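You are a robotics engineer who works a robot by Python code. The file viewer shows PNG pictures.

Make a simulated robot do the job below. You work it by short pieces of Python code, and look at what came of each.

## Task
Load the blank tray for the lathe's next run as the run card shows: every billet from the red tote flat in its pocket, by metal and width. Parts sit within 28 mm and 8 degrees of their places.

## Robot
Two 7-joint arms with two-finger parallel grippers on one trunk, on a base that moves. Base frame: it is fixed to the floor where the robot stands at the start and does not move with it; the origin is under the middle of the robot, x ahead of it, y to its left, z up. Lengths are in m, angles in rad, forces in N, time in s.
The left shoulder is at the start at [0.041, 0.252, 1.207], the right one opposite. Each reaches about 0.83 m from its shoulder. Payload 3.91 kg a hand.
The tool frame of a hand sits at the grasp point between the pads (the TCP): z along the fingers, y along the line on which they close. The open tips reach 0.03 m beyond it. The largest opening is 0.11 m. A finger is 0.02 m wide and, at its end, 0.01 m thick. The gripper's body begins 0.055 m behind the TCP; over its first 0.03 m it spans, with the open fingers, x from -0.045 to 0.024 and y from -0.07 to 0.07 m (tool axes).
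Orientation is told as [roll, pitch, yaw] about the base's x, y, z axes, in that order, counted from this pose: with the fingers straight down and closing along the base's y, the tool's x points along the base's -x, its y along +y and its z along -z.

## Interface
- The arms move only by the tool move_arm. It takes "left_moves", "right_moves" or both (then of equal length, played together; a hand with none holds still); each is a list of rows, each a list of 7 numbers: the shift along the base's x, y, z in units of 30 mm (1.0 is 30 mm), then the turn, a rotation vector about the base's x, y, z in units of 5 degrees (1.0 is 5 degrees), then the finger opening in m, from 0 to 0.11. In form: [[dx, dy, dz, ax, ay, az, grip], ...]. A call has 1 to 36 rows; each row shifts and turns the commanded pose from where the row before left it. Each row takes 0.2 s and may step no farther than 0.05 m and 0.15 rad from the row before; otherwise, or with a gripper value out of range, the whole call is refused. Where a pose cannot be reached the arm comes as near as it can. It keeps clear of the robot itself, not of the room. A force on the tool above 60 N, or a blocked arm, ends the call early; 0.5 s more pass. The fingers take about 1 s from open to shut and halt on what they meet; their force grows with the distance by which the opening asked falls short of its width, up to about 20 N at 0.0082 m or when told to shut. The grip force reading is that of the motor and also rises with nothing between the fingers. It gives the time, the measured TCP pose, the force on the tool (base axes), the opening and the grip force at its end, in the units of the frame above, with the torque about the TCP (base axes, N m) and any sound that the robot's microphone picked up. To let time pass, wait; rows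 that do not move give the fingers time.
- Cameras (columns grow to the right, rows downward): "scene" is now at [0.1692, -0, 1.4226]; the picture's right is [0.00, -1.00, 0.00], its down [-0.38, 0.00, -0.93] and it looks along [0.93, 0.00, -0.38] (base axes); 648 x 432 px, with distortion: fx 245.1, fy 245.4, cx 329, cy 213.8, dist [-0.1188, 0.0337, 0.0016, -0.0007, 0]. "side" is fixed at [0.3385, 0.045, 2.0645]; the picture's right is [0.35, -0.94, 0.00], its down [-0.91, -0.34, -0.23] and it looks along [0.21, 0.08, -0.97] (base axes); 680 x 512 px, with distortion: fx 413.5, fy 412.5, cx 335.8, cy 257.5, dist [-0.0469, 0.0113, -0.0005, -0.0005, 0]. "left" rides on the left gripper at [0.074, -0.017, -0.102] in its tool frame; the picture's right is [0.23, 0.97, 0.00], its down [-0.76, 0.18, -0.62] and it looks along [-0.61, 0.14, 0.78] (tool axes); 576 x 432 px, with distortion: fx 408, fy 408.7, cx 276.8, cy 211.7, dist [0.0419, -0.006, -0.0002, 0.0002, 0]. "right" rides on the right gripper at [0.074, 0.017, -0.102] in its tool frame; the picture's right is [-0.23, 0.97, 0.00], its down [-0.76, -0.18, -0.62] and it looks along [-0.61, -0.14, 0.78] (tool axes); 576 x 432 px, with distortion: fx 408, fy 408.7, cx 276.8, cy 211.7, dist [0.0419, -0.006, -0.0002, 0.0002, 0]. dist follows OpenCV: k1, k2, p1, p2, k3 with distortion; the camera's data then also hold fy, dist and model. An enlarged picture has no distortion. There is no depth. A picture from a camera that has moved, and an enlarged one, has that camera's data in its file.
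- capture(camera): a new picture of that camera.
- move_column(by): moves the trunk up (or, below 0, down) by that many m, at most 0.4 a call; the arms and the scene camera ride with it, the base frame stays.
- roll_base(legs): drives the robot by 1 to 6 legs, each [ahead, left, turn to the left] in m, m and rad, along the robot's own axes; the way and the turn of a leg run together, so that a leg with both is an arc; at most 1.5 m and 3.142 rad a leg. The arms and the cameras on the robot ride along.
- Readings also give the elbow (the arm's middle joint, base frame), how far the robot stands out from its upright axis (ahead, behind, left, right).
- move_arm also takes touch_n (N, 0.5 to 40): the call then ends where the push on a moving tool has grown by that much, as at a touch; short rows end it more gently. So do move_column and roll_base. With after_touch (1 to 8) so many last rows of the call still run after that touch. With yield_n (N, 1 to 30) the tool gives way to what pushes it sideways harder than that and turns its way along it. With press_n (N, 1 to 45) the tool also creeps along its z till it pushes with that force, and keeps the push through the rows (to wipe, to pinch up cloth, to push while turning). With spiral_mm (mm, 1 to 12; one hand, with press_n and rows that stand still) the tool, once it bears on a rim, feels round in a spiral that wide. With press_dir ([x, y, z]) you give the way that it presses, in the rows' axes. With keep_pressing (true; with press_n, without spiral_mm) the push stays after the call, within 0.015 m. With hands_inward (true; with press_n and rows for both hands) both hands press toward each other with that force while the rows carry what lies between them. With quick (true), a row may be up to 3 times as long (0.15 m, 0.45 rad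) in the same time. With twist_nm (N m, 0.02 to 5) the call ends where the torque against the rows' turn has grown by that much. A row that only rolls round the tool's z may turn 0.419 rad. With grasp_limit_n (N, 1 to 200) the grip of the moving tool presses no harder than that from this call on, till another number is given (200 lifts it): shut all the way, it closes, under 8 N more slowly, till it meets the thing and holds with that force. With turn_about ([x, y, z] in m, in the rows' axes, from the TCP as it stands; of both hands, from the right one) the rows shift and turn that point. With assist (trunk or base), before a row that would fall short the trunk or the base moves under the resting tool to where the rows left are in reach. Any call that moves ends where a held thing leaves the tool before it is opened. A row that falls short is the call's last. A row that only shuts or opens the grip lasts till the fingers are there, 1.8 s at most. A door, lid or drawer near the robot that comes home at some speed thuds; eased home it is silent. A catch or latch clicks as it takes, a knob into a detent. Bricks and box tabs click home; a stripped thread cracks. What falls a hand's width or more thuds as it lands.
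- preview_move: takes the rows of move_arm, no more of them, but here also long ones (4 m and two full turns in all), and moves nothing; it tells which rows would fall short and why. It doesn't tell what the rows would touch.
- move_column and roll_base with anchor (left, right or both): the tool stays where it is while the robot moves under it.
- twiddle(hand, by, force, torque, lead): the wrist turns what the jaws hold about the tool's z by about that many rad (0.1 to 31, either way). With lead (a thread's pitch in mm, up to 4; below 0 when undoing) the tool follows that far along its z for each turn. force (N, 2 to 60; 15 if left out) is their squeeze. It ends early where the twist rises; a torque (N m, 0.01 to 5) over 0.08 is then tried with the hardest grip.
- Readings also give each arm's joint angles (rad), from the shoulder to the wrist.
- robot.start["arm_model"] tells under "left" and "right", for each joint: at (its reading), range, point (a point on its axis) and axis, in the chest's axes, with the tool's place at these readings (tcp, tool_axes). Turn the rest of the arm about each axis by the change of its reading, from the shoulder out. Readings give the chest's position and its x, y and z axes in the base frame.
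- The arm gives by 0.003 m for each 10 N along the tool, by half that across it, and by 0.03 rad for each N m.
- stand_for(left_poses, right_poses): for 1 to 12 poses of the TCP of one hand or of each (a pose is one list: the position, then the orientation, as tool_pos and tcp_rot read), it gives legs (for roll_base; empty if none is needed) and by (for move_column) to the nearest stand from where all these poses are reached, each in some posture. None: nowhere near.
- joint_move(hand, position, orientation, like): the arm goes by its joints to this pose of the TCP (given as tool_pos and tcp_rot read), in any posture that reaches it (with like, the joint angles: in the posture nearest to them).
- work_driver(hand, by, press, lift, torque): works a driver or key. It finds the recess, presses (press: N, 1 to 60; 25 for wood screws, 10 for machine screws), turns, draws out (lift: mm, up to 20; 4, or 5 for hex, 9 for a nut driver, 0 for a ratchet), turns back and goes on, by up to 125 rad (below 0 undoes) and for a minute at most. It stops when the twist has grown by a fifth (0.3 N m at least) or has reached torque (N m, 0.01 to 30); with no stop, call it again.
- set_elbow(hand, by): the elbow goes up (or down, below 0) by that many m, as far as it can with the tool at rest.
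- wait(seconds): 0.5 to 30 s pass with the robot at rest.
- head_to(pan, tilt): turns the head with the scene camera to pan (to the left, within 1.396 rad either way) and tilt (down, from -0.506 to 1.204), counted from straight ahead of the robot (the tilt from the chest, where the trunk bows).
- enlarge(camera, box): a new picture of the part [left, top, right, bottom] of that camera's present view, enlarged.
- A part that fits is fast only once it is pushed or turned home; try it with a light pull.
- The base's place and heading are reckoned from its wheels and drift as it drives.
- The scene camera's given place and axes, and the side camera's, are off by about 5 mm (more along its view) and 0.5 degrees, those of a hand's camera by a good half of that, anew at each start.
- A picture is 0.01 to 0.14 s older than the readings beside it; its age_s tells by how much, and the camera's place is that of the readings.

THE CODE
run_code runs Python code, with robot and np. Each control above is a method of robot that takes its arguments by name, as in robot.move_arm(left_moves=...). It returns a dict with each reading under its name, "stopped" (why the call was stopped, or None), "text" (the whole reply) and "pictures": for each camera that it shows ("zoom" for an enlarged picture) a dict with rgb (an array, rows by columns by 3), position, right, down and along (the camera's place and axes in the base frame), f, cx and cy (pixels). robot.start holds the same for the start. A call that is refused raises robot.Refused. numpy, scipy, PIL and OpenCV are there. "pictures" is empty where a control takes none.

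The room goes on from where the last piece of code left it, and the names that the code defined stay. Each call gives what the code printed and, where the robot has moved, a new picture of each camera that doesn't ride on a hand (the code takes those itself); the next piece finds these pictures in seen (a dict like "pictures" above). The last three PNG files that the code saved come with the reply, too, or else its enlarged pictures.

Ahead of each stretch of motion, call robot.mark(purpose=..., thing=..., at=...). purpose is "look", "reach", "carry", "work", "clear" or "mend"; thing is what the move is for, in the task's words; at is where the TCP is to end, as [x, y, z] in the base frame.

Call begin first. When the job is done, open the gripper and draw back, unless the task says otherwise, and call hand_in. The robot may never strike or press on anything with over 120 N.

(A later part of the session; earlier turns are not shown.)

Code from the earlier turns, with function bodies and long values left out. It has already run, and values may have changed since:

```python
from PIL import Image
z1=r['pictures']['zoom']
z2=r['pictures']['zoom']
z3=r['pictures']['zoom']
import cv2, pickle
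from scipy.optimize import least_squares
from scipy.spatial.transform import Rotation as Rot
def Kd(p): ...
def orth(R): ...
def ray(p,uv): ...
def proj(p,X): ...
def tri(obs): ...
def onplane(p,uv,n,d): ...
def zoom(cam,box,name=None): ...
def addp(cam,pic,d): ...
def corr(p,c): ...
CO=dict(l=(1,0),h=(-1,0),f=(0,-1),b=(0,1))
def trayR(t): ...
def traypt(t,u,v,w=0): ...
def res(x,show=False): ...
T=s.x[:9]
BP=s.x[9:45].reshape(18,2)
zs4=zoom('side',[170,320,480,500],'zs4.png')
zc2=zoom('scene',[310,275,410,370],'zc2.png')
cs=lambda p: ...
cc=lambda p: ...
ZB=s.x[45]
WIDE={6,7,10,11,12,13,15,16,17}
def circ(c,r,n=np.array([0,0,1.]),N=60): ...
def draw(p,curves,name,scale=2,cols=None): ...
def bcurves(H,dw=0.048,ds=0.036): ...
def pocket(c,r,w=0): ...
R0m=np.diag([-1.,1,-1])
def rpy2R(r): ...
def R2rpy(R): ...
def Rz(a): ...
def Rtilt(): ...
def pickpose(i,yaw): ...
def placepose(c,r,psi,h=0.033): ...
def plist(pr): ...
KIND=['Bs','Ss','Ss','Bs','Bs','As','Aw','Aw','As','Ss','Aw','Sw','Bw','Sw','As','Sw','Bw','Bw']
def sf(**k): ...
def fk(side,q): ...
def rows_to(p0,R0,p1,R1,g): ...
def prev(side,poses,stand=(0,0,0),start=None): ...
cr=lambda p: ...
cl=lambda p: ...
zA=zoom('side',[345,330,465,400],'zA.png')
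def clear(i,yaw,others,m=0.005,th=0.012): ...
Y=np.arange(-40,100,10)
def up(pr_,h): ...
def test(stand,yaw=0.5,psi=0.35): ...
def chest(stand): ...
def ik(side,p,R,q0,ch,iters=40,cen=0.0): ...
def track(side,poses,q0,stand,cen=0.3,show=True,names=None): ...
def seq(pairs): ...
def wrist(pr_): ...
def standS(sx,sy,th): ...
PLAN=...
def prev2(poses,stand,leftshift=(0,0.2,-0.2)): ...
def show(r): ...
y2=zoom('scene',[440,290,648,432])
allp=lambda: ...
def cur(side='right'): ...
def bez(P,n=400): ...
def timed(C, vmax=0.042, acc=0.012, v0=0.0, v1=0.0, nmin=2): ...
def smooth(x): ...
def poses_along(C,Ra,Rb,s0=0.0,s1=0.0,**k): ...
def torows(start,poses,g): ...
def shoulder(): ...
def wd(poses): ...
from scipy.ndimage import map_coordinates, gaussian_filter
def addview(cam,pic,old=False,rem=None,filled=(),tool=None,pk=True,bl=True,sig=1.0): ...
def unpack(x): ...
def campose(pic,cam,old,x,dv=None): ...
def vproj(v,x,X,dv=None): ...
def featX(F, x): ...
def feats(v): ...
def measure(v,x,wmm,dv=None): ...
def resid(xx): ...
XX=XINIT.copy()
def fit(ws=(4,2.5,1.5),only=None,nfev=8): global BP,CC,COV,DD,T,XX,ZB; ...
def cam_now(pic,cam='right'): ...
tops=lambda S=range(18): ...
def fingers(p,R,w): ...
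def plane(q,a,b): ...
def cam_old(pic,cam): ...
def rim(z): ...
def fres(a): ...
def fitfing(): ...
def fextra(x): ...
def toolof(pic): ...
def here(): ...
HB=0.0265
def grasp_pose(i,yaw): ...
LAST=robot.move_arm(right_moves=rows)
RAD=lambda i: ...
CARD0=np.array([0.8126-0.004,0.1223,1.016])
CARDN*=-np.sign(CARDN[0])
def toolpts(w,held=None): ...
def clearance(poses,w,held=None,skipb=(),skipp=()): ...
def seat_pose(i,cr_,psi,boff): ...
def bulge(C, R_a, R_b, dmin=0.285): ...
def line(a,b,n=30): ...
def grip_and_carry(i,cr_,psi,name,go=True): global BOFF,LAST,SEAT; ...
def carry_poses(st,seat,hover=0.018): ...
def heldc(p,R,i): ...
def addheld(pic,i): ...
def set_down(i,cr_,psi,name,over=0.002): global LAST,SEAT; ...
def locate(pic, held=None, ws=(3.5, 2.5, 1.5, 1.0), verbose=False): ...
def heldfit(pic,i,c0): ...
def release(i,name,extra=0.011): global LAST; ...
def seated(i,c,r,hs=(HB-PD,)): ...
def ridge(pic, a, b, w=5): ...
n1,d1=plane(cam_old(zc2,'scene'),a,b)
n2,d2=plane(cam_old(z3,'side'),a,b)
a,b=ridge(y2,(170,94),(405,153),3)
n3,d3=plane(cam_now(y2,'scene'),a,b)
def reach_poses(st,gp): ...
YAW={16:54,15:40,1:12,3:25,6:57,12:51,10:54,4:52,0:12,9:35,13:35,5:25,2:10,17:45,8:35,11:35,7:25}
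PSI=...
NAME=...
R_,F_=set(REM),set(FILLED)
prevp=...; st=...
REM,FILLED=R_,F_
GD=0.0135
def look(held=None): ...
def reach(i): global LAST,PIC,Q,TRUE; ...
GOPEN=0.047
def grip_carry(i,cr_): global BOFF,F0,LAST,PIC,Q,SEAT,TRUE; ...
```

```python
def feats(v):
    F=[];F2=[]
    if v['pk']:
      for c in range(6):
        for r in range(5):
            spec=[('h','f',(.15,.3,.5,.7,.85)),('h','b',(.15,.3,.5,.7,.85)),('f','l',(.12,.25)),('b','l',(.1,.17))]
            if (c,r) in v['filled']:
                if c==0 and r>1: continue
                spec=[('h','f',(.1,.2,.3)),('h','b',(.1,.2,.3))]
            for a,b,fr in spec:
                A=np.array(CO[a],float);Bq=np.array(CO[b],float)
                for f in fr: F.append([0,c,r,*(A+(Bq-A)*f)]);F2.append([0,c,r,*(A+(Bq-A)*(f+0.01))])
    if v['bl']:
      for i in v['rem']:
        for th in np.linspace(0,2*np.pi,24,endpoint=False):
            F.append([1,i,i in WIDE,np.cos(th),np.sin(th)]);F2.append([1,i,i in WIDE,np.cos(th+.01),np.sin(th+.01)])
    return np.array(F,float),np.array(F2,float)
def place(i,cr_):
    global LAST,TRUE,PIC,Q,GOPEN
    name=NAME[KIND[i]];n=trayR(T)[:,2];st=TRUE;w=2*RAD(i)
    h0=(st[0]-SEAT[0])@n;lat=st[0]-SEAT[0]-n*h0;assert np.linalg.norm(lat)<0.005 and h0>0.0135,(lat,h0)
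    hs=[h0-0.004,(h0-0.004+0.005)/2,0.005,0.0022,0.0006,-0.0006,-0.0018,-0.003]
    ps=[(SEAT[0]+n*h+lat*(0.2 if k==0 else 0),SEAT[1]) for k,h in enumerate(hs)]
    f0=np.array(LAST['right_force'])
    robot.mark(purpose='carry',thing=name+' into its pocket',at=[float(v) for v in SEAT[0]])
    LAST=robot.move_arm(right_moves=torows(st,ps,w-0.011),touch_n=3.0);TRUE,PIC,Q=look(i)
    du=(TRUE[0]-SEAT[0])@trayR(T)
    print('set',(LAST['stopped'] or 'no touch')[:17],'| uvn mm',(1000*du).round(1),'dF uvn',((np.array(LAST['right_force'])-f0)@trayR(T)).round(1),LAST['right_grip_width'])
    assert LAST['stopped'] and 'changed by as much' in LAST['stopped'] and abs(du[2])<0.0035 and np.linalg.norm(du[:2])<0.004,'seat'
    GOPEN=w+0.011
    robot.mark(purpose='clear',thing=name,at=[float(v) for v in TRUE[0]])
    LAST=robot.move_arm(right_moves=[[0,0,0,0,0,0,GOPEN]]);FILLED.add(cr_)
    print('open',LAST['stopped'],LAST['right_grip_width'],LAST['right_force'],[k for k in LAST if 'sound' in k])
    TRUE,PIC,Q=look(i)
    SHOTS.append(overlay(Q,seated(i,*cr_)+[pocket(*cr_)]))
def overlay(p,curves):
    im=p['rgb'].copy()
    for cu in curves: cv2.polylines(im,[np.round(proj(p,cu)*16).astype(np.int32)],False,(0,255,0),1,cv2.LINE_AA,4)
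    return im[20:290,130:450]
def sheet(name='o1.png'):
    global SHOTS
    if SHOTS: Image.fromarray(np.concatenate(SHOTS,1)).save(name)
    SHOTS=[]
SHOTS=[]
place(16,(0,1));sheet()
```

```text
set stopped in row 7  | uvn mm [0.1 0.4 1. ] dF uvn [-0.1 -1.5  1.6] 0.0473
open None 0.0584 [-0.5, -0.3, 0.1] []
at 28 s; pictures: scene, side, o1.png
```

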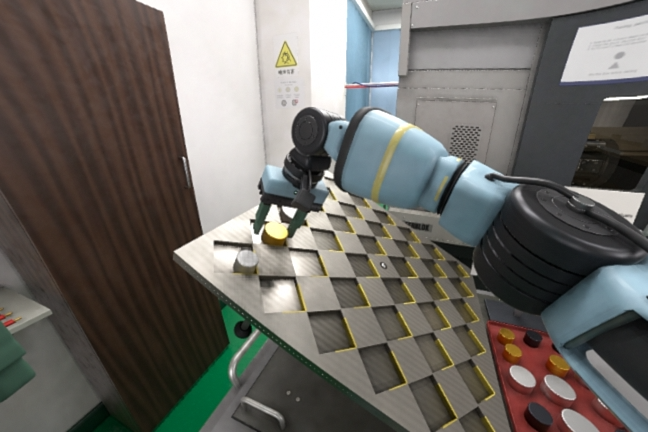

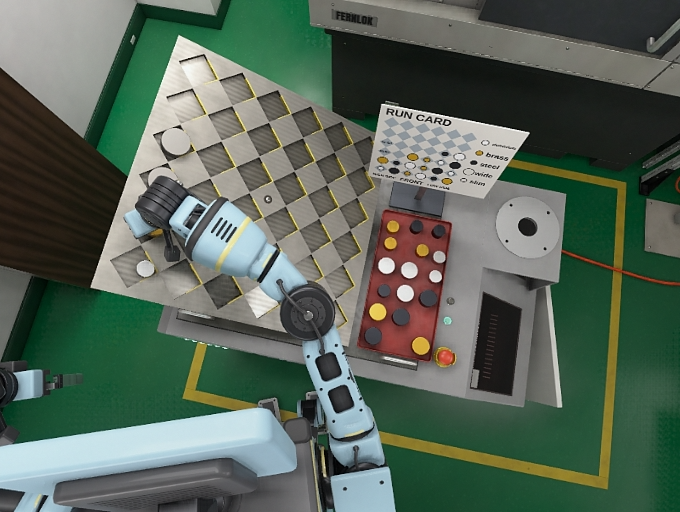

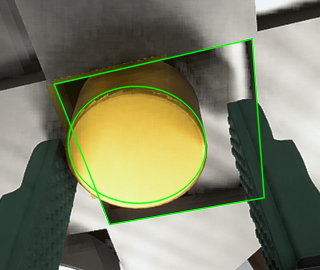

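```python
def seated(i,c,r,hs=(0.0178,)): return [circ(traypt(T,c*T[6]+T[8]-np.sqrt(2)*RAD(i),r*T[7],h),DD[0 if i in WIDE else 1]/2,trayR(T)[:,2]) for h in hs]
def cycle(k):
    i,cr_=PLAN[k];print('---',k,i,KIND[i],cr_)
    reach(i);SHOTS.append(overlay(Q,tops([i])));grip_carry(i,cr_);place(i,cr_)
cycle(2);sheet()
```

```text
--- 2 15 Sw (1, 0)
reach 15 19 None err mm [-0.7  1.7  1.2] read [0.3 2.4 0. ] rot [-0.002  0.009  0.004] [-0.5, -0.2, 0.2] 0.0584 [1.885, 1.443, -1.913, 2.412, 1.321, -1.353, 0.813]
grip 0.0468 19.9 boff [ 0.2  0.  44.7] corr False [-0.8, -0.1, 0.3] None
carried 17 None 0.0468 [-0.7, 0.3, -2.9] err uvn [ 1.5 -0.1 -0.4] read [ 0.9 -0.3 -0.2] rot [-0.001 -0.002 -0.01 ] [2.234, 0.33, -1.536, 1.676, 1.824, -1.182, 1.058]
set stopped in row 8  | uvn mm [ 0.1  0.7 -0.8] dF uvn [0.9 0.2 0.5] 0.0468
open None 0.0591 [0.0, -0.7, -0.3] []
at 39 s; pictures: scene, side, o1.png
```

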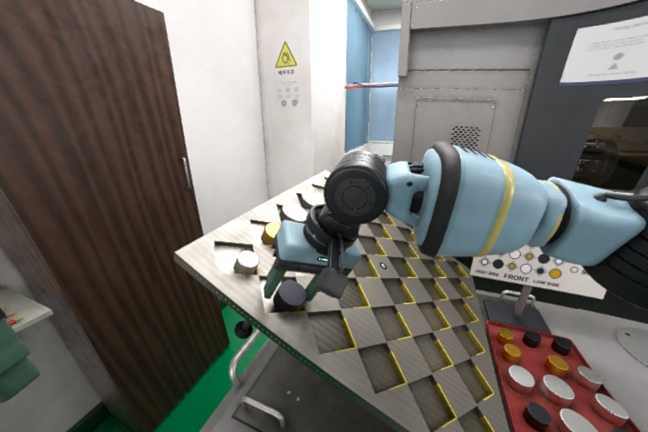

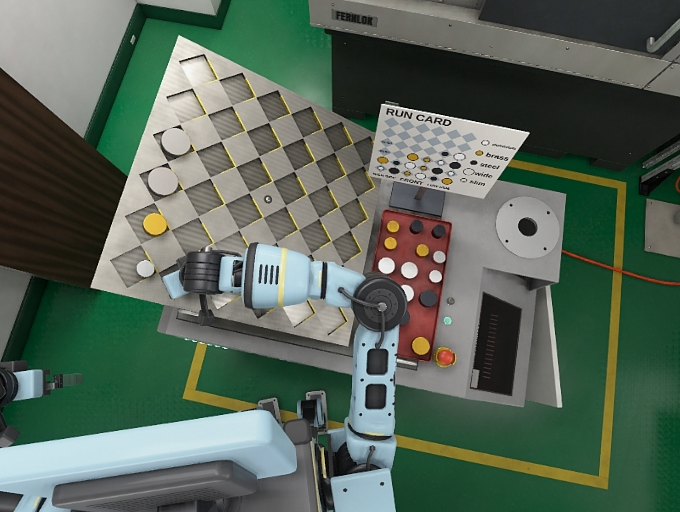

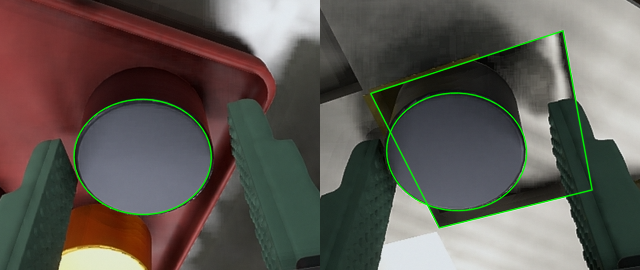

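```python
qa=cam_old(zA,'side');qb=cam_old(zs4,'side')
for z in (1.40,1.43,1.46): print(z,onplane(qa,[(385,408),(510,448)],np.array([0,0,1.]),z)-[0.2806,-0.1025,1.34])
for z in (1.53,): print(z,onplane(qb,[(585,243),(530,255),(640,285),(505,385)],np.array([0,0,1.]),z)-[0.2806,-0.1025,1.34])
cs_=[tri([(cam_old(z2,'side'),a),(cam_old(z1,'scene'),b)])[0] for a,b in [((65,76),(96,42)),((655,186),(534,30)),((469,451),(523,375)),((14,361),(118,406))]]
print(np.array(cs_),[(c-CARD0)@CARDN for c in cs_])
w1=zoom('side',[140,225,280,340]);P_,Bd=toolpts(0.059)
def box(p,R,xs,ys,z): return np.array([[xs[0],ys[0],z],[xs[1],ys[0],z],[xs[1],ys[1],z],[xs[0],ys[1],z],[xs[0],ys[0],z]])@R.T+p
cu=[box(*TRUE,(-0.045,0.024),(-0.07,0.07),z) for z in(-0.055,-0.1)]+[circ(TRUE[0]-TRUE[1][:,2]*0.19,0.068,TRUE[1][:,2])]
draw(cam_old(w1,'side'),cu,'o1.png',1.5)
w2=zoom('scene',[240,130,420,330]);draw(cam_now(w2,'scene'),cu,'o2.png',1.5)
```

```text
1.4 [[ 0.0429  0.0132  0.06  ]
 [ 0.0449 -0.0219  0.06  ]]
1.43 [[ 0.0436  0.0193  0.09  ]
 [ 0.0455 -0.0143  0.09  ]]
1.46 [[ 0.0443  0.0254  0.12  ]
 [ 0.0461 -0.0066  0.12  ]]
1.53 [[ 0.0442  0.0066  0.19  ]
 [ 0.027   0.0339  0.19  ]
 [ 0.0336 -0.0292  0.19  ]
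 [-0.0422  0.0257  0.19  ]]
[[ 0.8565  0.1334  1.2814]
 [ 0.9056 -0.1826  1.2806]
 [ 0.8579 -0.1896  1.0153]
 [ 0.8099  0.1254  1.0159]] [np.float64(-0.0012649183352127645), np.float64(-0.0031804832894588766), np.float64(-0.002700885626053506), np.float64(-0.0017437188410522988)]
at 39 s; pictures: o1.png, o2.png
```

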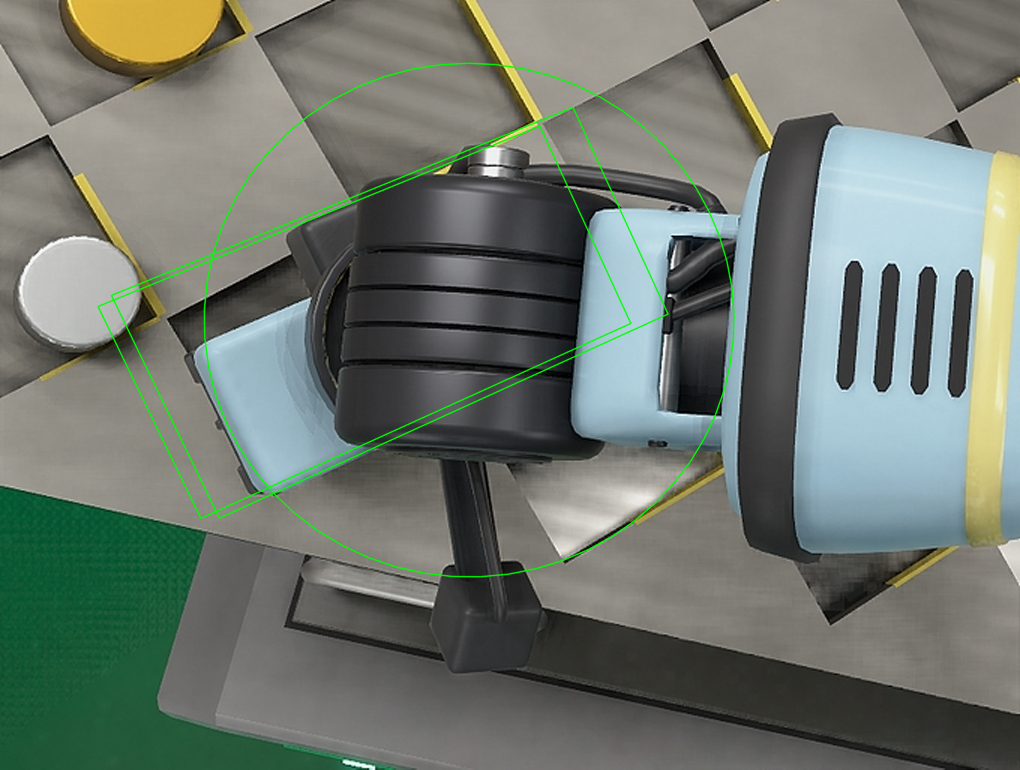

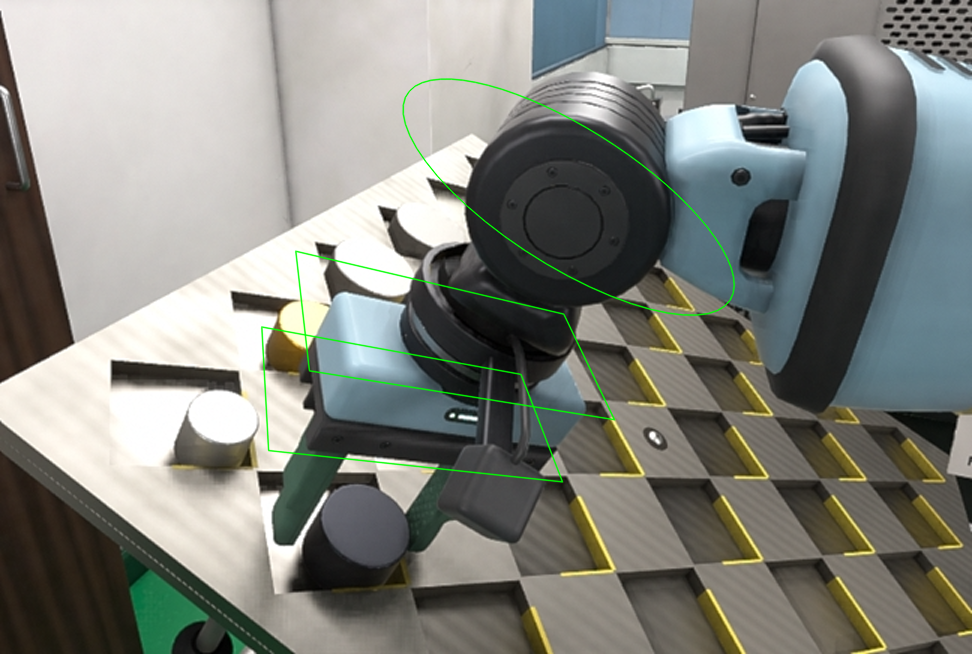

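```python
cycle(3);cycle(4);sheet()
```

```text
--- 3 1 Ss (1, 1)
reach 1 20 None err mm [ 0.7  0.2 -0.8] read [ 2.2  0.2 -0.9] rot [-0.002  0.007  0.002] [-0.3, -0.1, 0.4] 0.0469 [1.808, 0.819, -1.791, 0.761, 1.735, -1.354, 0.234]
grip 0.0352 20.1 boff [ 0.4  0.  42.7] corr False [0.2, -0.3, 0.1] None
carried 19 None 0.0352 [0.1, -0.2, -2.3] err uvn [ 1.  -1.6 -0.3] read [ 0.3 -1.  -0.3] rot [-0.003 -0.006 -0.006] [2.164, 0.323, -1.552, 1.372, 1.88, -1.23, 0.908]
set stopped in row 8  | uvn mm [-1.6  0.9  0.6] dF uvn [0.7 0.9 0.4] 0.0352
open None 0.0476 [-0.6, 0.6, 0.7] []
--- 4 3 Bs (2, 0)
reach 3 17 None err mm [ 0.3  0.5 -0.8] read [ 1.1  0.7 -0.8] rot [ 0.003  0.008 -0.002] [0.1, 0.2, 0.6] 0.0476 [1.866, 0.956, -1.831, 1.29, 1.646, -1.314, 0.403]
grip 0.0353 20.1 boff [ 0.2  0.  42.7] corr False [-0.2, -0.6, 0.1] None
carried 16 None 0.0352 [0.3, 0.4, -2.2] err uvn [ 1.7 -0.4  0. ] read [1.1 0.8 0.3] rot [-0.001 -0.005 -0.002] [2.176, 0.621, -1.587, 2.007, 1.749, -1.115, 1.25]
set stopped in row 8  | uvn mm [-1.8  0.6  0.5] dF uvn [ 0.8 -0.   0.1] 0.0352
open None 0.0471 [-0.3, -0.2, 0.4] []
at 62 s; pictures: scene, side, o1.png
```

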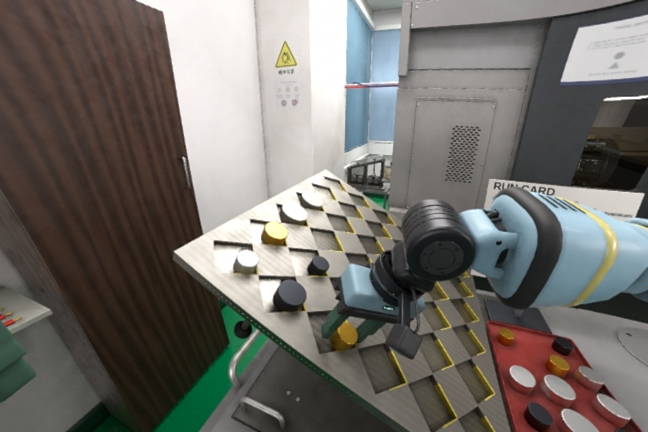

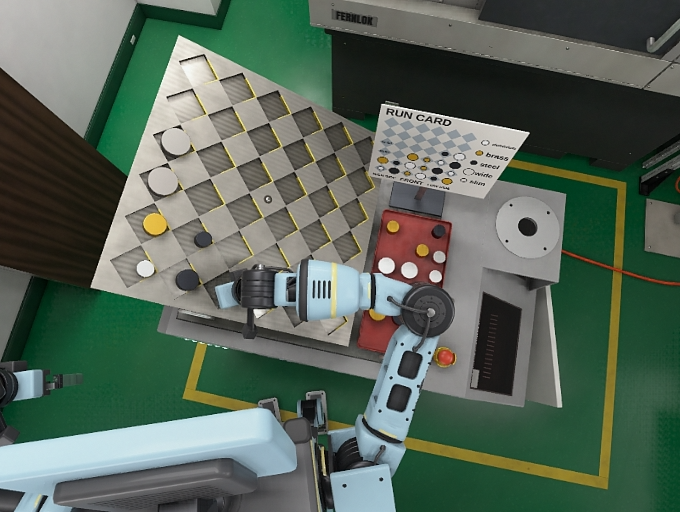

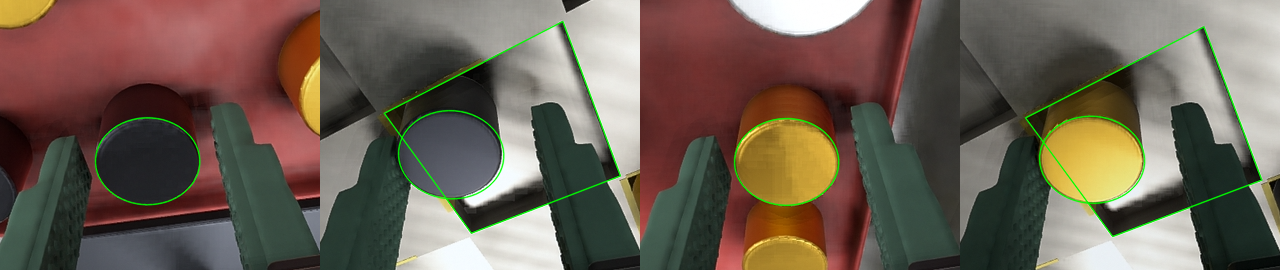

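```python
def place(i,cr_):
    global LAST,TRUE,PIC,Q,GOPEN
    name=NAME[KIND[i]];n=trayR(T)[:,2];st=TRUE;w=2*RAD(i)
    h0=(st[0]-SEAT[0])@n;lat=st[0]-SEAT[0]-n*h0;assert np.linalg.norm(lat)<0.005 and h0>0.0135,(lat,h0)
    hs=[h0-0.004,(h0-0.004+0.0045)/2,0.0045,0.0015,-0.0004,-0.0018,-0.003,-0.0042]
    ps=[(SEAT[0]+n*h+lat*(0.45 if k==0 else 0.3),SEAT[1]) for k,h in enumerate(hs)]
    f0=np.array(LAST['right_force'])
    robot.mark(purpose='carry',thing=name+' into its pocket',at=[float(v) for v in SEAT[0]])
    LAST=robot.move_arm(right_moves=torows(st,ps,w-0.011),touch_n=3.0);TRUE,PIC,Q=look(i)
    du=(TRUE[0]-SEAT[0])@trayR(T)
    print('set',(LAST['stopped'] or 'no touch')[:17],'| uvn mm',(1000*du).round(1),'dF uvn',((np.array(LAST['right_force'])-f0)@trayR(T)).round(1),LAST['right_grip_width'])
    assert (LAST['stopped'] is None or 'changed by as much' in LAST['stopped']) and abs(du[2])<0.003 and np.linalg.norm(du[:2])<0.004,'seat'
    GOPEN=w+0.011
    robot.mark(purpose='clear',thing=name,at=[float(v) for v in TRUE[0]])
    LAST=robot.move_arm(right_moves=[[0,0,0,0,0,0,GOPEN]]);FILLED.add(cr_)
    print('open',LAST['stopped'],LAST['right_grip_width'],LAST['right_force'],[k for k in LAST if 'sound' in k])
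    TRUE,PIC,Q=look(i)
    SHOTS.append(overlay(Q,seated(i,*cr_)+[pocket(*cr_)]))
def sheet(name='o1.png'):
    global SHOTS
    if len(SHOTS)%2: SHOTS.append(np.zeros_like(SHOTS[0]))
    if SHOTS: Image.fromarray(np.concatenate([np.concatenate(SHOTS[0::2],1),np.concatenate(SHOTS[1::2],1)],0)).save(name)
    SHOTS=[]
try:
    for k in (5,6,7): cycle(k)
finally: sheet()
```

```text
--- 5 6 Aw (2, 1)
reach 6 15 None err mm [ 2.5 -0.2 11.9] read [ 2.2  0.3 11.8] rot [-0.006 -0.019 -0.005] [-0.5, -2.8, 22.8] 0.0588 [1.925, 1.127, -1.831, 1.66, 1.545, -1.342, 0.059]
Traceback (most recent call last):
  File "code39", line 26, in <module>
    for k in (5,6,7): cycle(k)
                      ~~~~~^^^
  File "code36", line 5, in cycle
    reach(i);SHOTS.append(overlay(Q,tops([i])));grip_carry(i,cr_);place(i,cr_)
    ~~~~~^^^
  File "code33", line 17, in reach
    assert LAST['stopped'] is None and np.linalg.norm(TRUE[0]-gp[0])<0.005 and np.linalg.norm(LAST['right_force'])<3
           ^^^^^^^^^^^^^^^^^^^^^^^^^^^^^^^^^^^^^^^^^^^^^^^^^^^^^^^^^^^^^^^^^^^^^^^^^^^^^^^^^^^^^^^^^^^^^^^^^^^^^^^^^
AssertionError
at 65 s; pictures: scene, side, 192_zoom.png, 195_zoom.png
```

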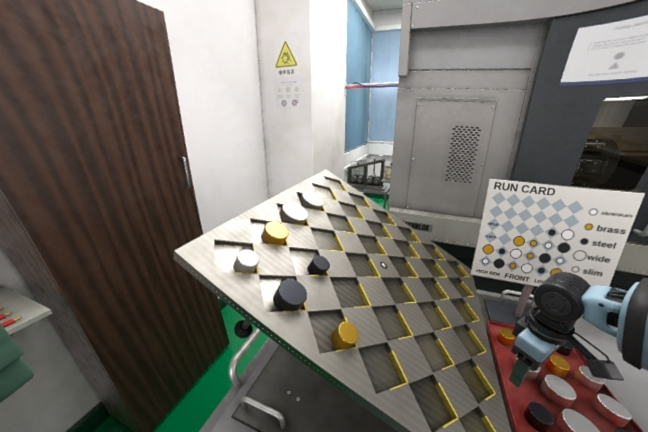

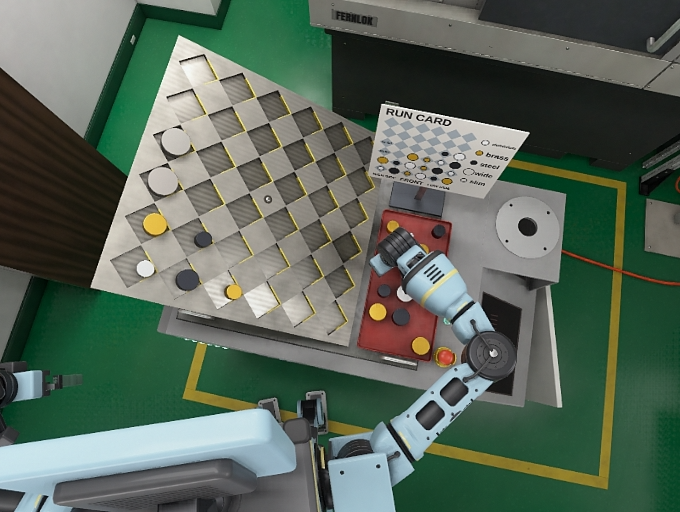

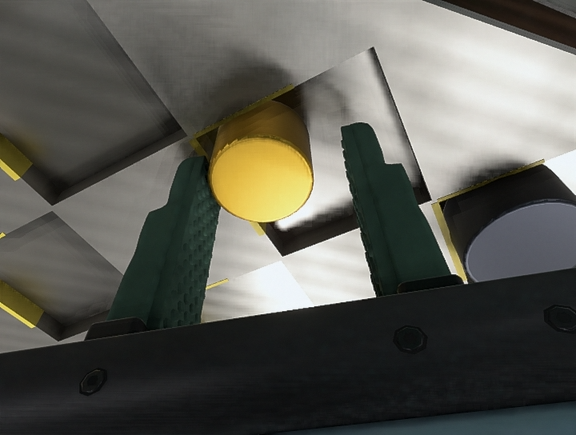

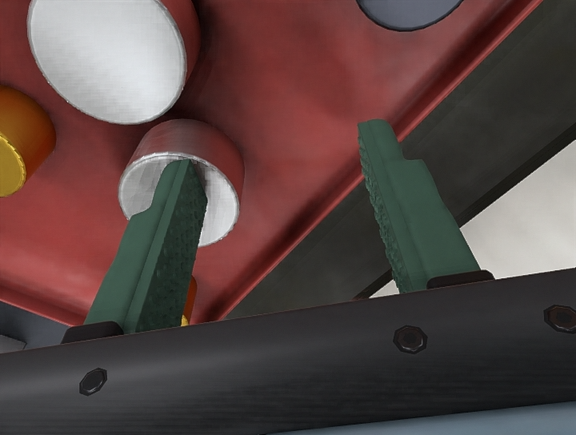

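```python
print(LAST['text'])
st0=locate(zoom('right',[0,0,576,432]))
draw(Q,tops(REM)+fingers(*TRUE,0.0586),'o1.png')
m1=zoom('scene',[470,300,648,432]);draw(cam_now(m1,'scene'),tops(REM),'o2.png')
m2=zoom('side',[345,200,465,370]);draw(cam_old(m2,'side'),tops(REM),'o3.png')
ps=reach_poses(seat_pose(3,(2,0),np.radians(30),np.array([0,0,0.0427])),grasp_pose(6,np.radians(57)))
gp=grasp_pose(6,np.radians(57))
for p,R in ps: print((1000*(p-gp[0])).round(0),np.degrees(R2rpy(R)).round(0))
```

```text
t: 65.4
left_tool_pos: [0.0727, 0.5602, 1.2335]
left_tcp_rot: [0.0, 0.001, 0.513]
left_force: [0.8, -0.4, -0.4]
left_torque: [-0.01, 0.02, -0.01]
left_grip_width: 0.1104
left_finger_force: 0.1
left_joint angles: [2.51, 1.304, -1.48, 2.201, -0.99, 2.005, -2.105]
left_elbow: [-0.173, 0.6772, 1.2763]
right_tool_pos: [0.615, -0.0066, 0.9495]
right_tcp_rot: [-0.024, -0.005, 0.991]
right_force: [-0.5, -2.8, 22.8]
right_torque: [-0.52, -0.55, -0.01]
right_grip_width: 0.0588
right_finger_force: 0.9
right_joint angles: [1.925, 1.127, -1.831, 1.66, 1.545, -1.342, 0.059]
right_elbow: [0.4375, -0.2502, 1.2067]
right joints allow a turn about the tool's z of: [2.967, -2.967]
trunk travel left (down, up): [-0.466, 0.049]
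robot x, y, heading: [-0.0108, 0.1195, 0.516]
stands out: [0.533, 0.28, 0.635, 0.609]
chest position: [0.0066, 0.1292, 1.2148]
chest axes: [[0.8276, 0.4671, -0.3112], [-0.4918, 0.8707, -0.0008], [0.2705, 0.1537, 0.9504]]
head pan, tilt: [0.0, 0.389]
[-228.  311.  200.] [ 26. -14.  35.]
[-227.  303.  214.] [ 26. -14.  35.]
[-215.  282.  222.] [ 25. -14.  36.]
[-194.  251.  217.] [ 23. -13.  38.]
[-169.  216.  203.] [ 20. -12.  41.]
[-143.  182.  187.] [ 17. -11.  43.]
[-118.  149.  168.] [13. -9. 46.]
[-93. 117. 147.] [10. -7. 49.]
[-68.  86. 125.] [ 6. -5. 52.]
[-44.  55. 101.] [ 4. -3. 54.]
[-22.  27.  74.] [ 1. -1. 56.]
[-5.  6. 47.] [ 0. -0. 57.]
[ 0.  0. 22.] [ 0.  0. 57.]
[0. 0. 5.] [ 0.  0. 57.]
[0. 0. 0.] [ 0.  0. 57.]
at 65 s; pictures: o1.png, o2.png, o3.png
```

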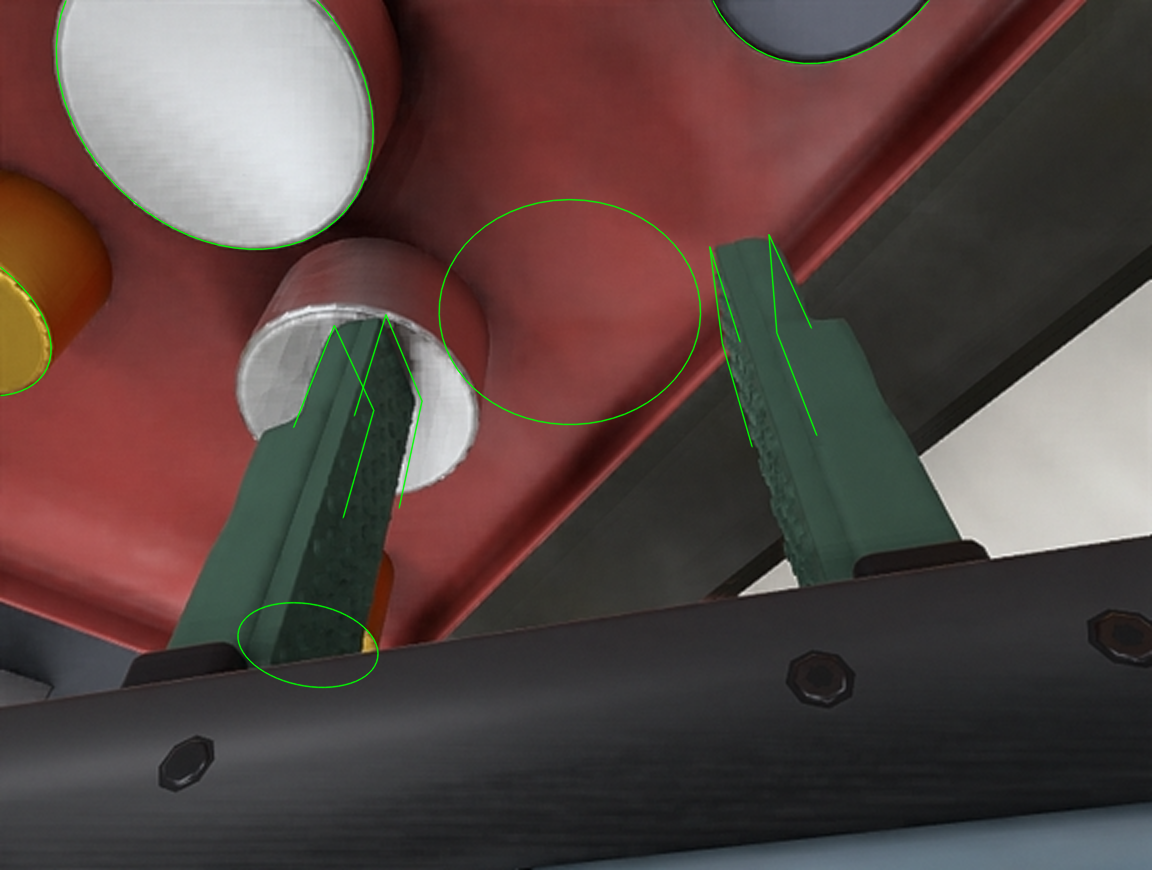

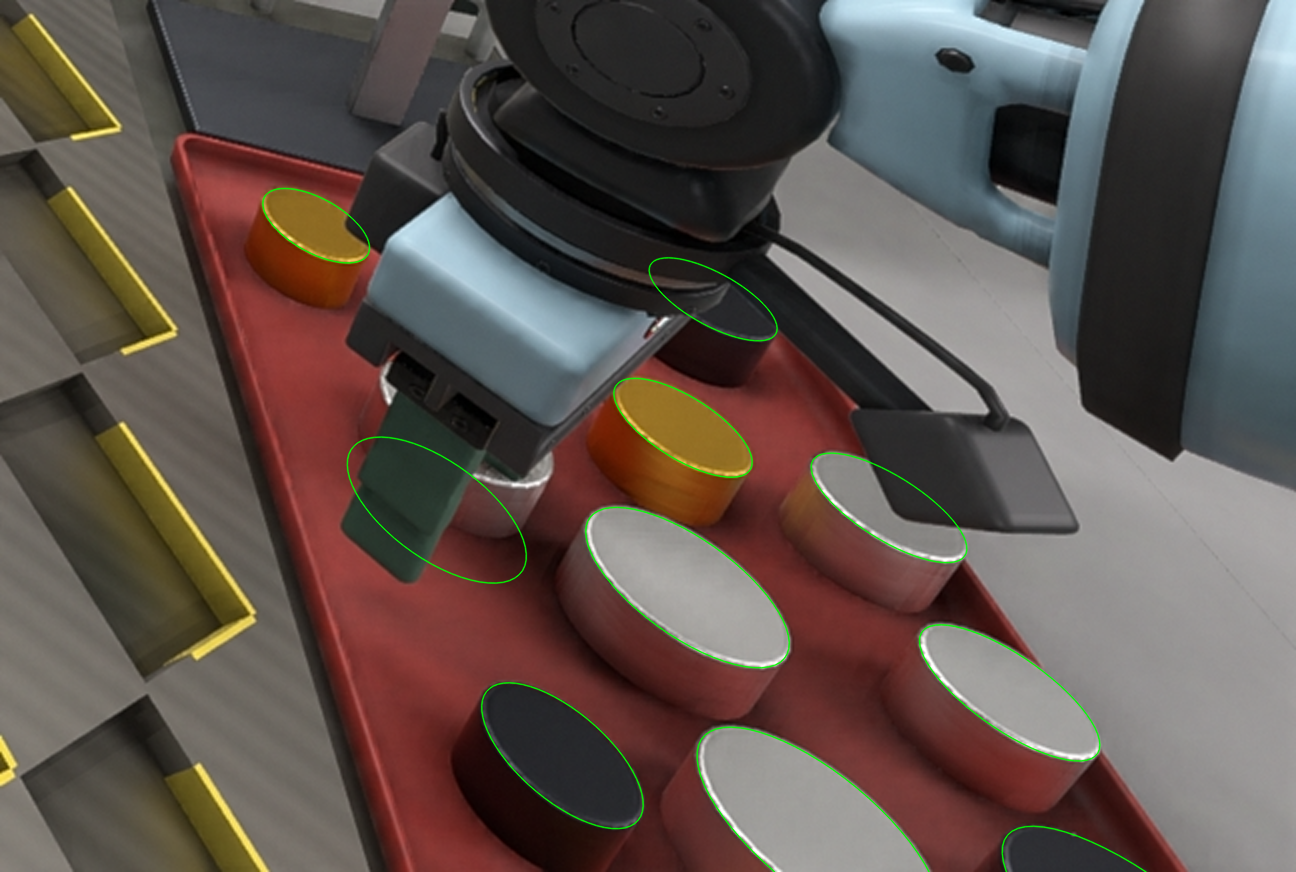

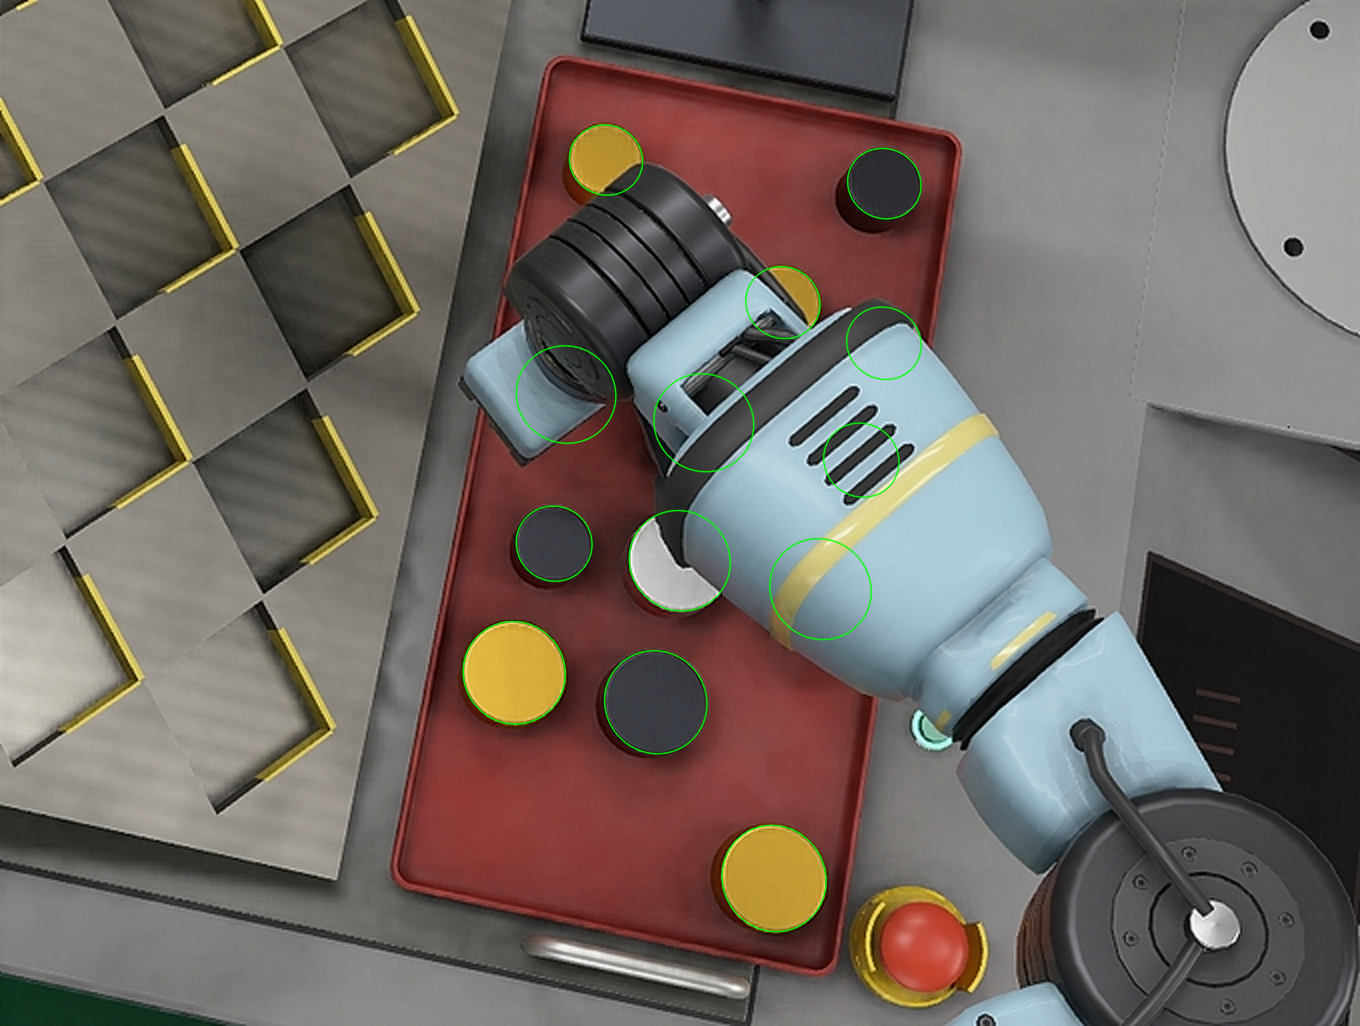

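```python
pts=(np.array([(238,385),(270,325),(330,306),(400,316),(452,355),(478,410),(462,462),(420,488),(250,430)])+.5)/2-.5
X=onplane(Q,pts,np.array([0,0,1.]),ZB)[:,:2]
s6=least_squares(lambda c:np.linalg.norm(X-c[:2],axis=1)-c[2],[0.65,-0.01,0.0235]);print(s6.x,s6.fun,s6.x[:2]-BP[6])
OLD6=BP[6].copy()
def setb(i,xy):
    BP[i]=xy;XX[9+2*i:11+2*i]=xy
setb(6,s6.x[:2])
print(Y);print(np.array([round(1000*clear(6,np.radians(y),REM)) for y in Y]))
```

```text
[ 0.6555 -0.023   0.0235] [-0.0001 -0.     -0.0001  0.0003 -0.0002 -0.      0.0002 -0.0001  0.0002] [ 0.043  -0.0158]
[-40 -30 -20 -10   0  10  20  30  40  50  60  70  80  90]
[-6 -6 -7 -5  0  7 13 16 15 16 19 24 20 15]
at 65 s; pictures: none, as the robot has not moved
```

```python
HOV=0.032
def support(pic,q,i):
    # where the billet's top really is, and how well its rim shows there
    im=gaussian_filter(np.sqrt(pic['rgb']/255.)*255,(0.7,0.7,0));th=np.linspace(0,2*np.pi,48,endpoint=False);rr=DD[0 if i in WIDE else 1]/2;c=BP[i].copy()
    X=lambda c,r:np.c_[c[0]+r*np.cos(th),c[1]+r*np.sin(th),np.full(48,ZB)]
    for w in(0.003,0.0015):
        a=proj(q,X(c,rr-w));b=proj(q,X(c,rr+w));s_=np.linspace(0,1,41);Pq=a[:,None]+(b-a)[:,None]*s_[None,:,None]
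        prof=np.stack([map_coordinates(im[...,k],[Pq[...,1],Pq[...,0]],order=1,mode='nearest') for k in range(3)],-1);g=np.linalg.norm(prof[:,2:]-prof[:,:-2],axis=-1)
        e=Pq[np.arange(48),np.argmax(g,1)+1];n=(b-a)/np.linalg.norm(b-a,axis=1,keepdims=True);gm=g.max(1)/(np.linalg.norm(b-a,axis=1)/20)
        s=least_squares(lambda c:((proj(q,X(c,rr))-e)*n).sum(1),c,loss='cauchy',x_scale=0.001);c=s.x
    return c,float(np.mean((np.abs(s.fun)<2.2)&(gm>4)))
def descend(i,purpose='reach'):
    global LAST,TRUE,PIC,Q
    c,sup=support(PIC,Q,i);print('billet seen off by',(1000*(c-BP[i])).round(1),'support %.2f'%sup)
    assert sup>0.6 and np.linalg.norm(c-BP[i])<0.003,'billet not where expected'
    gp=grasp_pose(i,np.radians(YAW[i]));st=TRUE;d=gp[0]-st[0];assert np.linalg.norm(d[:2])<0.005
    ps=[(gp[0]-d*np.array([l,l,f]),gp[1]) for l,f in [(0.4,0.85),(0,0.68),(0,0.51),(0,0.34),(0,0.17),(0,0)]]
    robot.mark(purpose=purpose,thing=NAME[KIND[i]]+' in the red tote',at=[float(v) for v in gp[0]])
    LAST=robot.move_arm(right_moves=torows(st,ps,2*RAD(i)+0.011),touch_n=6.0);TRUE,PIC,Q=look()
    c,sup=support(PIC,Q,i)
    print('down',LAST['stopped'],'err mm',(1000*(TRUE[0]-gp[0])).round(1),LAST['right_force'],'billet',(1000*(c-BP[i])).round(1),'support %.2f'%sup)
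    assert LAST['stopped'] is None and np.linalg.norm(TRUE[0]-gp[0])<0.005 and np.linalg.norm(LAST['right_force'])<3 and sup>0.5
cmd=(np.r_[OLD6,ZB-GD+0.0305],Rz(np.radians(57))@R0m);gp=grasp_pose(6,np.radians(57));hv=gp[0]+[0,0,HOV]
a=cmd[0]+[0,0,0.022]
C=np.r_[line(cmd[0],a)[:-1],bez([a,a+[0,0,0.014],hv+[-0.015,0.005,0.004],hv])]
ps=poses_along(C,cmd[1],gp[1],acc=0.007)
robot.mark(purpose='mend',thing='wide aluminium billet in the red tote',at=[float(v) for v in hv])
LAST=robot.move_arm(right_moves=torows(cmd,ps,0.0586));show(LAST);TRUE,PIC,Q=look();print(len(ps),1000*(TRUE[0]-hv),support(PIC,Q,6),BP[6])
draw(Q,tops(REM)+fingers(*TRUE,0.0586),'o1.png')
```

```text
{'t': 67.3, 'stopped': None, 'right_tool_pos': [0.6562, -0.0233, 0.969], 'right_tcp_rot': [0.003, 0.002, 0.99], 'right_force': [0.0, 0.5, -0.2], 'right_grip_width': 0.0583, 'right_finger_force': 0.1, 'right_joint angles': [1.932, 1.094, -1.78, 1.475, 1.609, -1.405, -0.103], 'right_elbow': [0.4436, -0.2389, 1.2086], 'chest position': [0.0074, 0.1291, 1.2148]}
7 [0.4103 0.6919 0.6947] (array([ 0.6549, -0.0232]), 1.0) [ 0.6555 -0.023 ]
at 67 s; pictures: scene, side, o1.png
```

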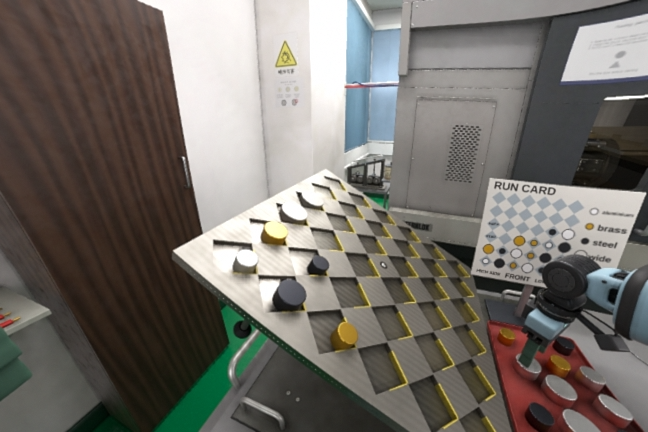

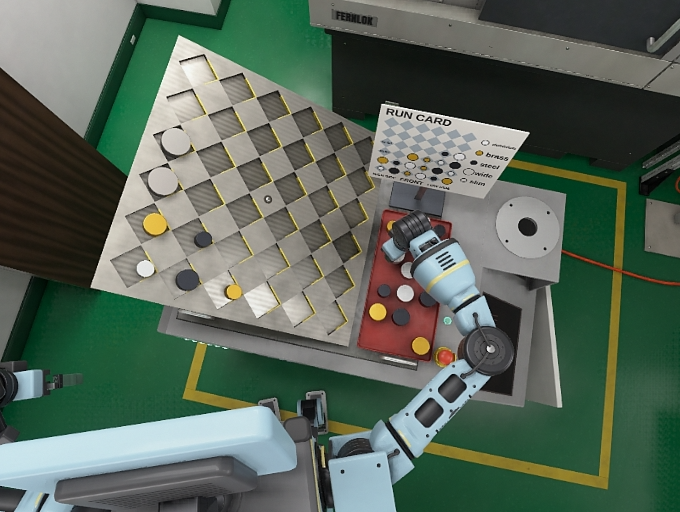

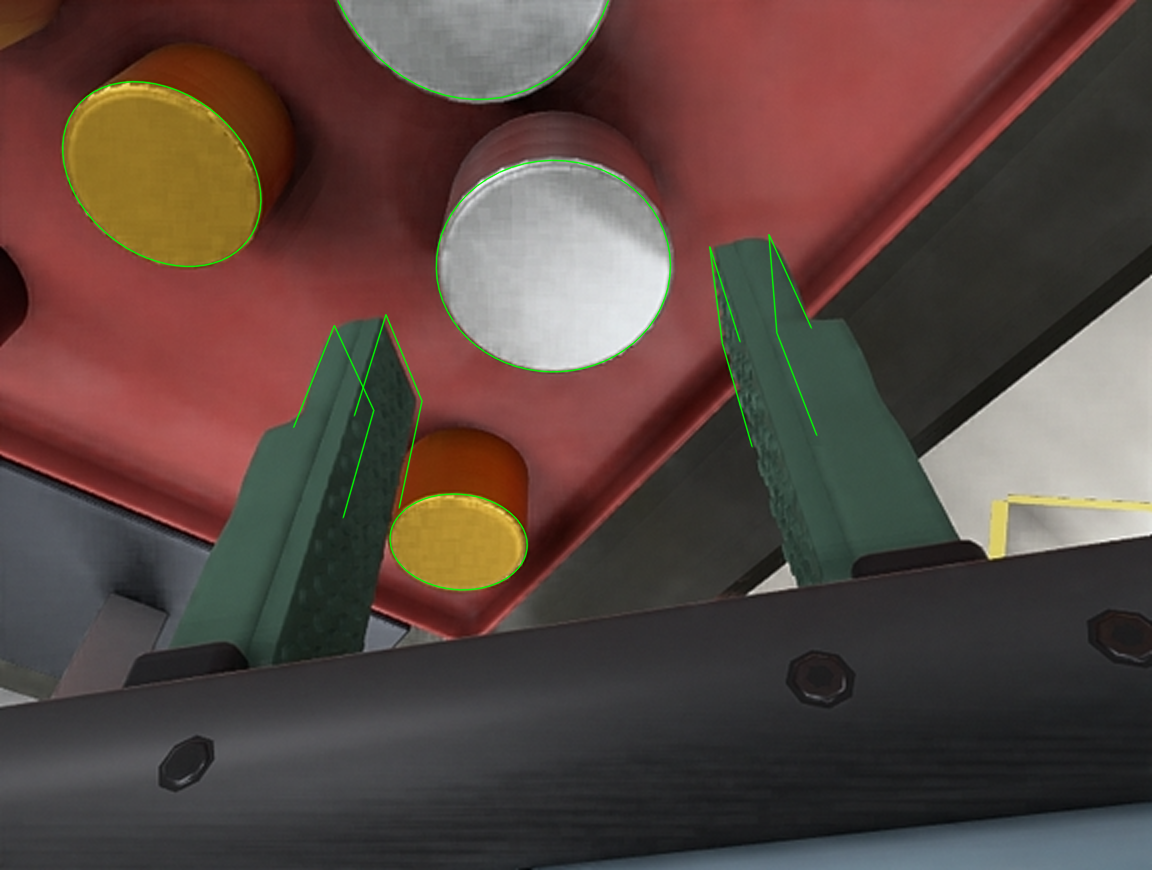

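```python
setb(6,support(PIC,Q,6)[0])
try:
    descend(6);SHOTS.append(overlay(Q,tops([6])));grip_carry(6,(2,1));place(6,(2,1))
finally: sheet()
def reach_poses(st,gp):
    n=trayR(T)[:,2];a=st[0]+n*0.02;b=gp[0]+[0,0,HOV];D=np.linalg.norm(b-a)
    C=bez([a,a+n*(0.04+0.05*D),b+[0,0,0.03+0.06*D],b]);C=bulge(C,st[1],gp[1])
    C=np.r_[line(st[0],a)[:-1],C]
    return poses_along(C,st[1],gp[1],0.025,0.015,vmax=0.046,acc=0.011)
def reach(i):
    global LAST,TRUE,PIC,Q
    st=TRUE;gp=grasp_pose(i,np.radians(YAW[i]));ps=reach_poses(st,gp);w=2*RAD(i)+0.011
    g=[GOPEN]*3+[w]*(len(ps)-3)
    rows=torows(st,ps,g);pv=robot.preview_move(right_moves=rows)['text'];assert 'every row' in pv,pv
    robot.mark(purpose='reach',thing=NAME[KIND[i]]+' in the red tote',at=[float(v) for v in gp[0]])
    LAST=robot.move_arm(right_moves=rows);TRUE,PIC,Q=look()
    print('reach',i,len(rows),LAST['stopped'],'err mm',(1000*(TRUE[0]-ps[-1][0])).round(1),LAST['right_force'],LAST['right_grip_width'],LAST['right_joint angles'])
    assert LAST['stopped'] is None and np.linalg.norm(TRUE[0]-ps[-1][0])<0.005 and np.linalg.norm(LAST['right_force'])<3
    descend(i)
```

```text
billet seen off by [ 0. -0.] support 0.98
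down None err mm [-0.2 -0.4 -0.3] [-0.5, -0.2, 0.2] billet [-0.3 -0.3] support 0.96
grip 0.0474 20.1 boff [-0.4  0.  43.2] corr False [0.6, 0.0, -0.5] None
carried 15 None 0.0474 [-0.2, 0.3, -1.3] err uvn [-0.5  0.9 -0.2] read [-0.3  2.3 -0.8] rot [-0.005  0.001 -0.   ] [2.1, 0.572, -1.564, 1.641, 1.834, -1.187, 0.735]
set stopped in row 8  | uvn mm [ 0.6 -0.4  0.4] dF uvn [0.7 0.4 1.6] 0.0474
open None 0.0581 [-0.3, -1.0, 0.4] []
at 76 s; pictures: scene, side, o1.png
```

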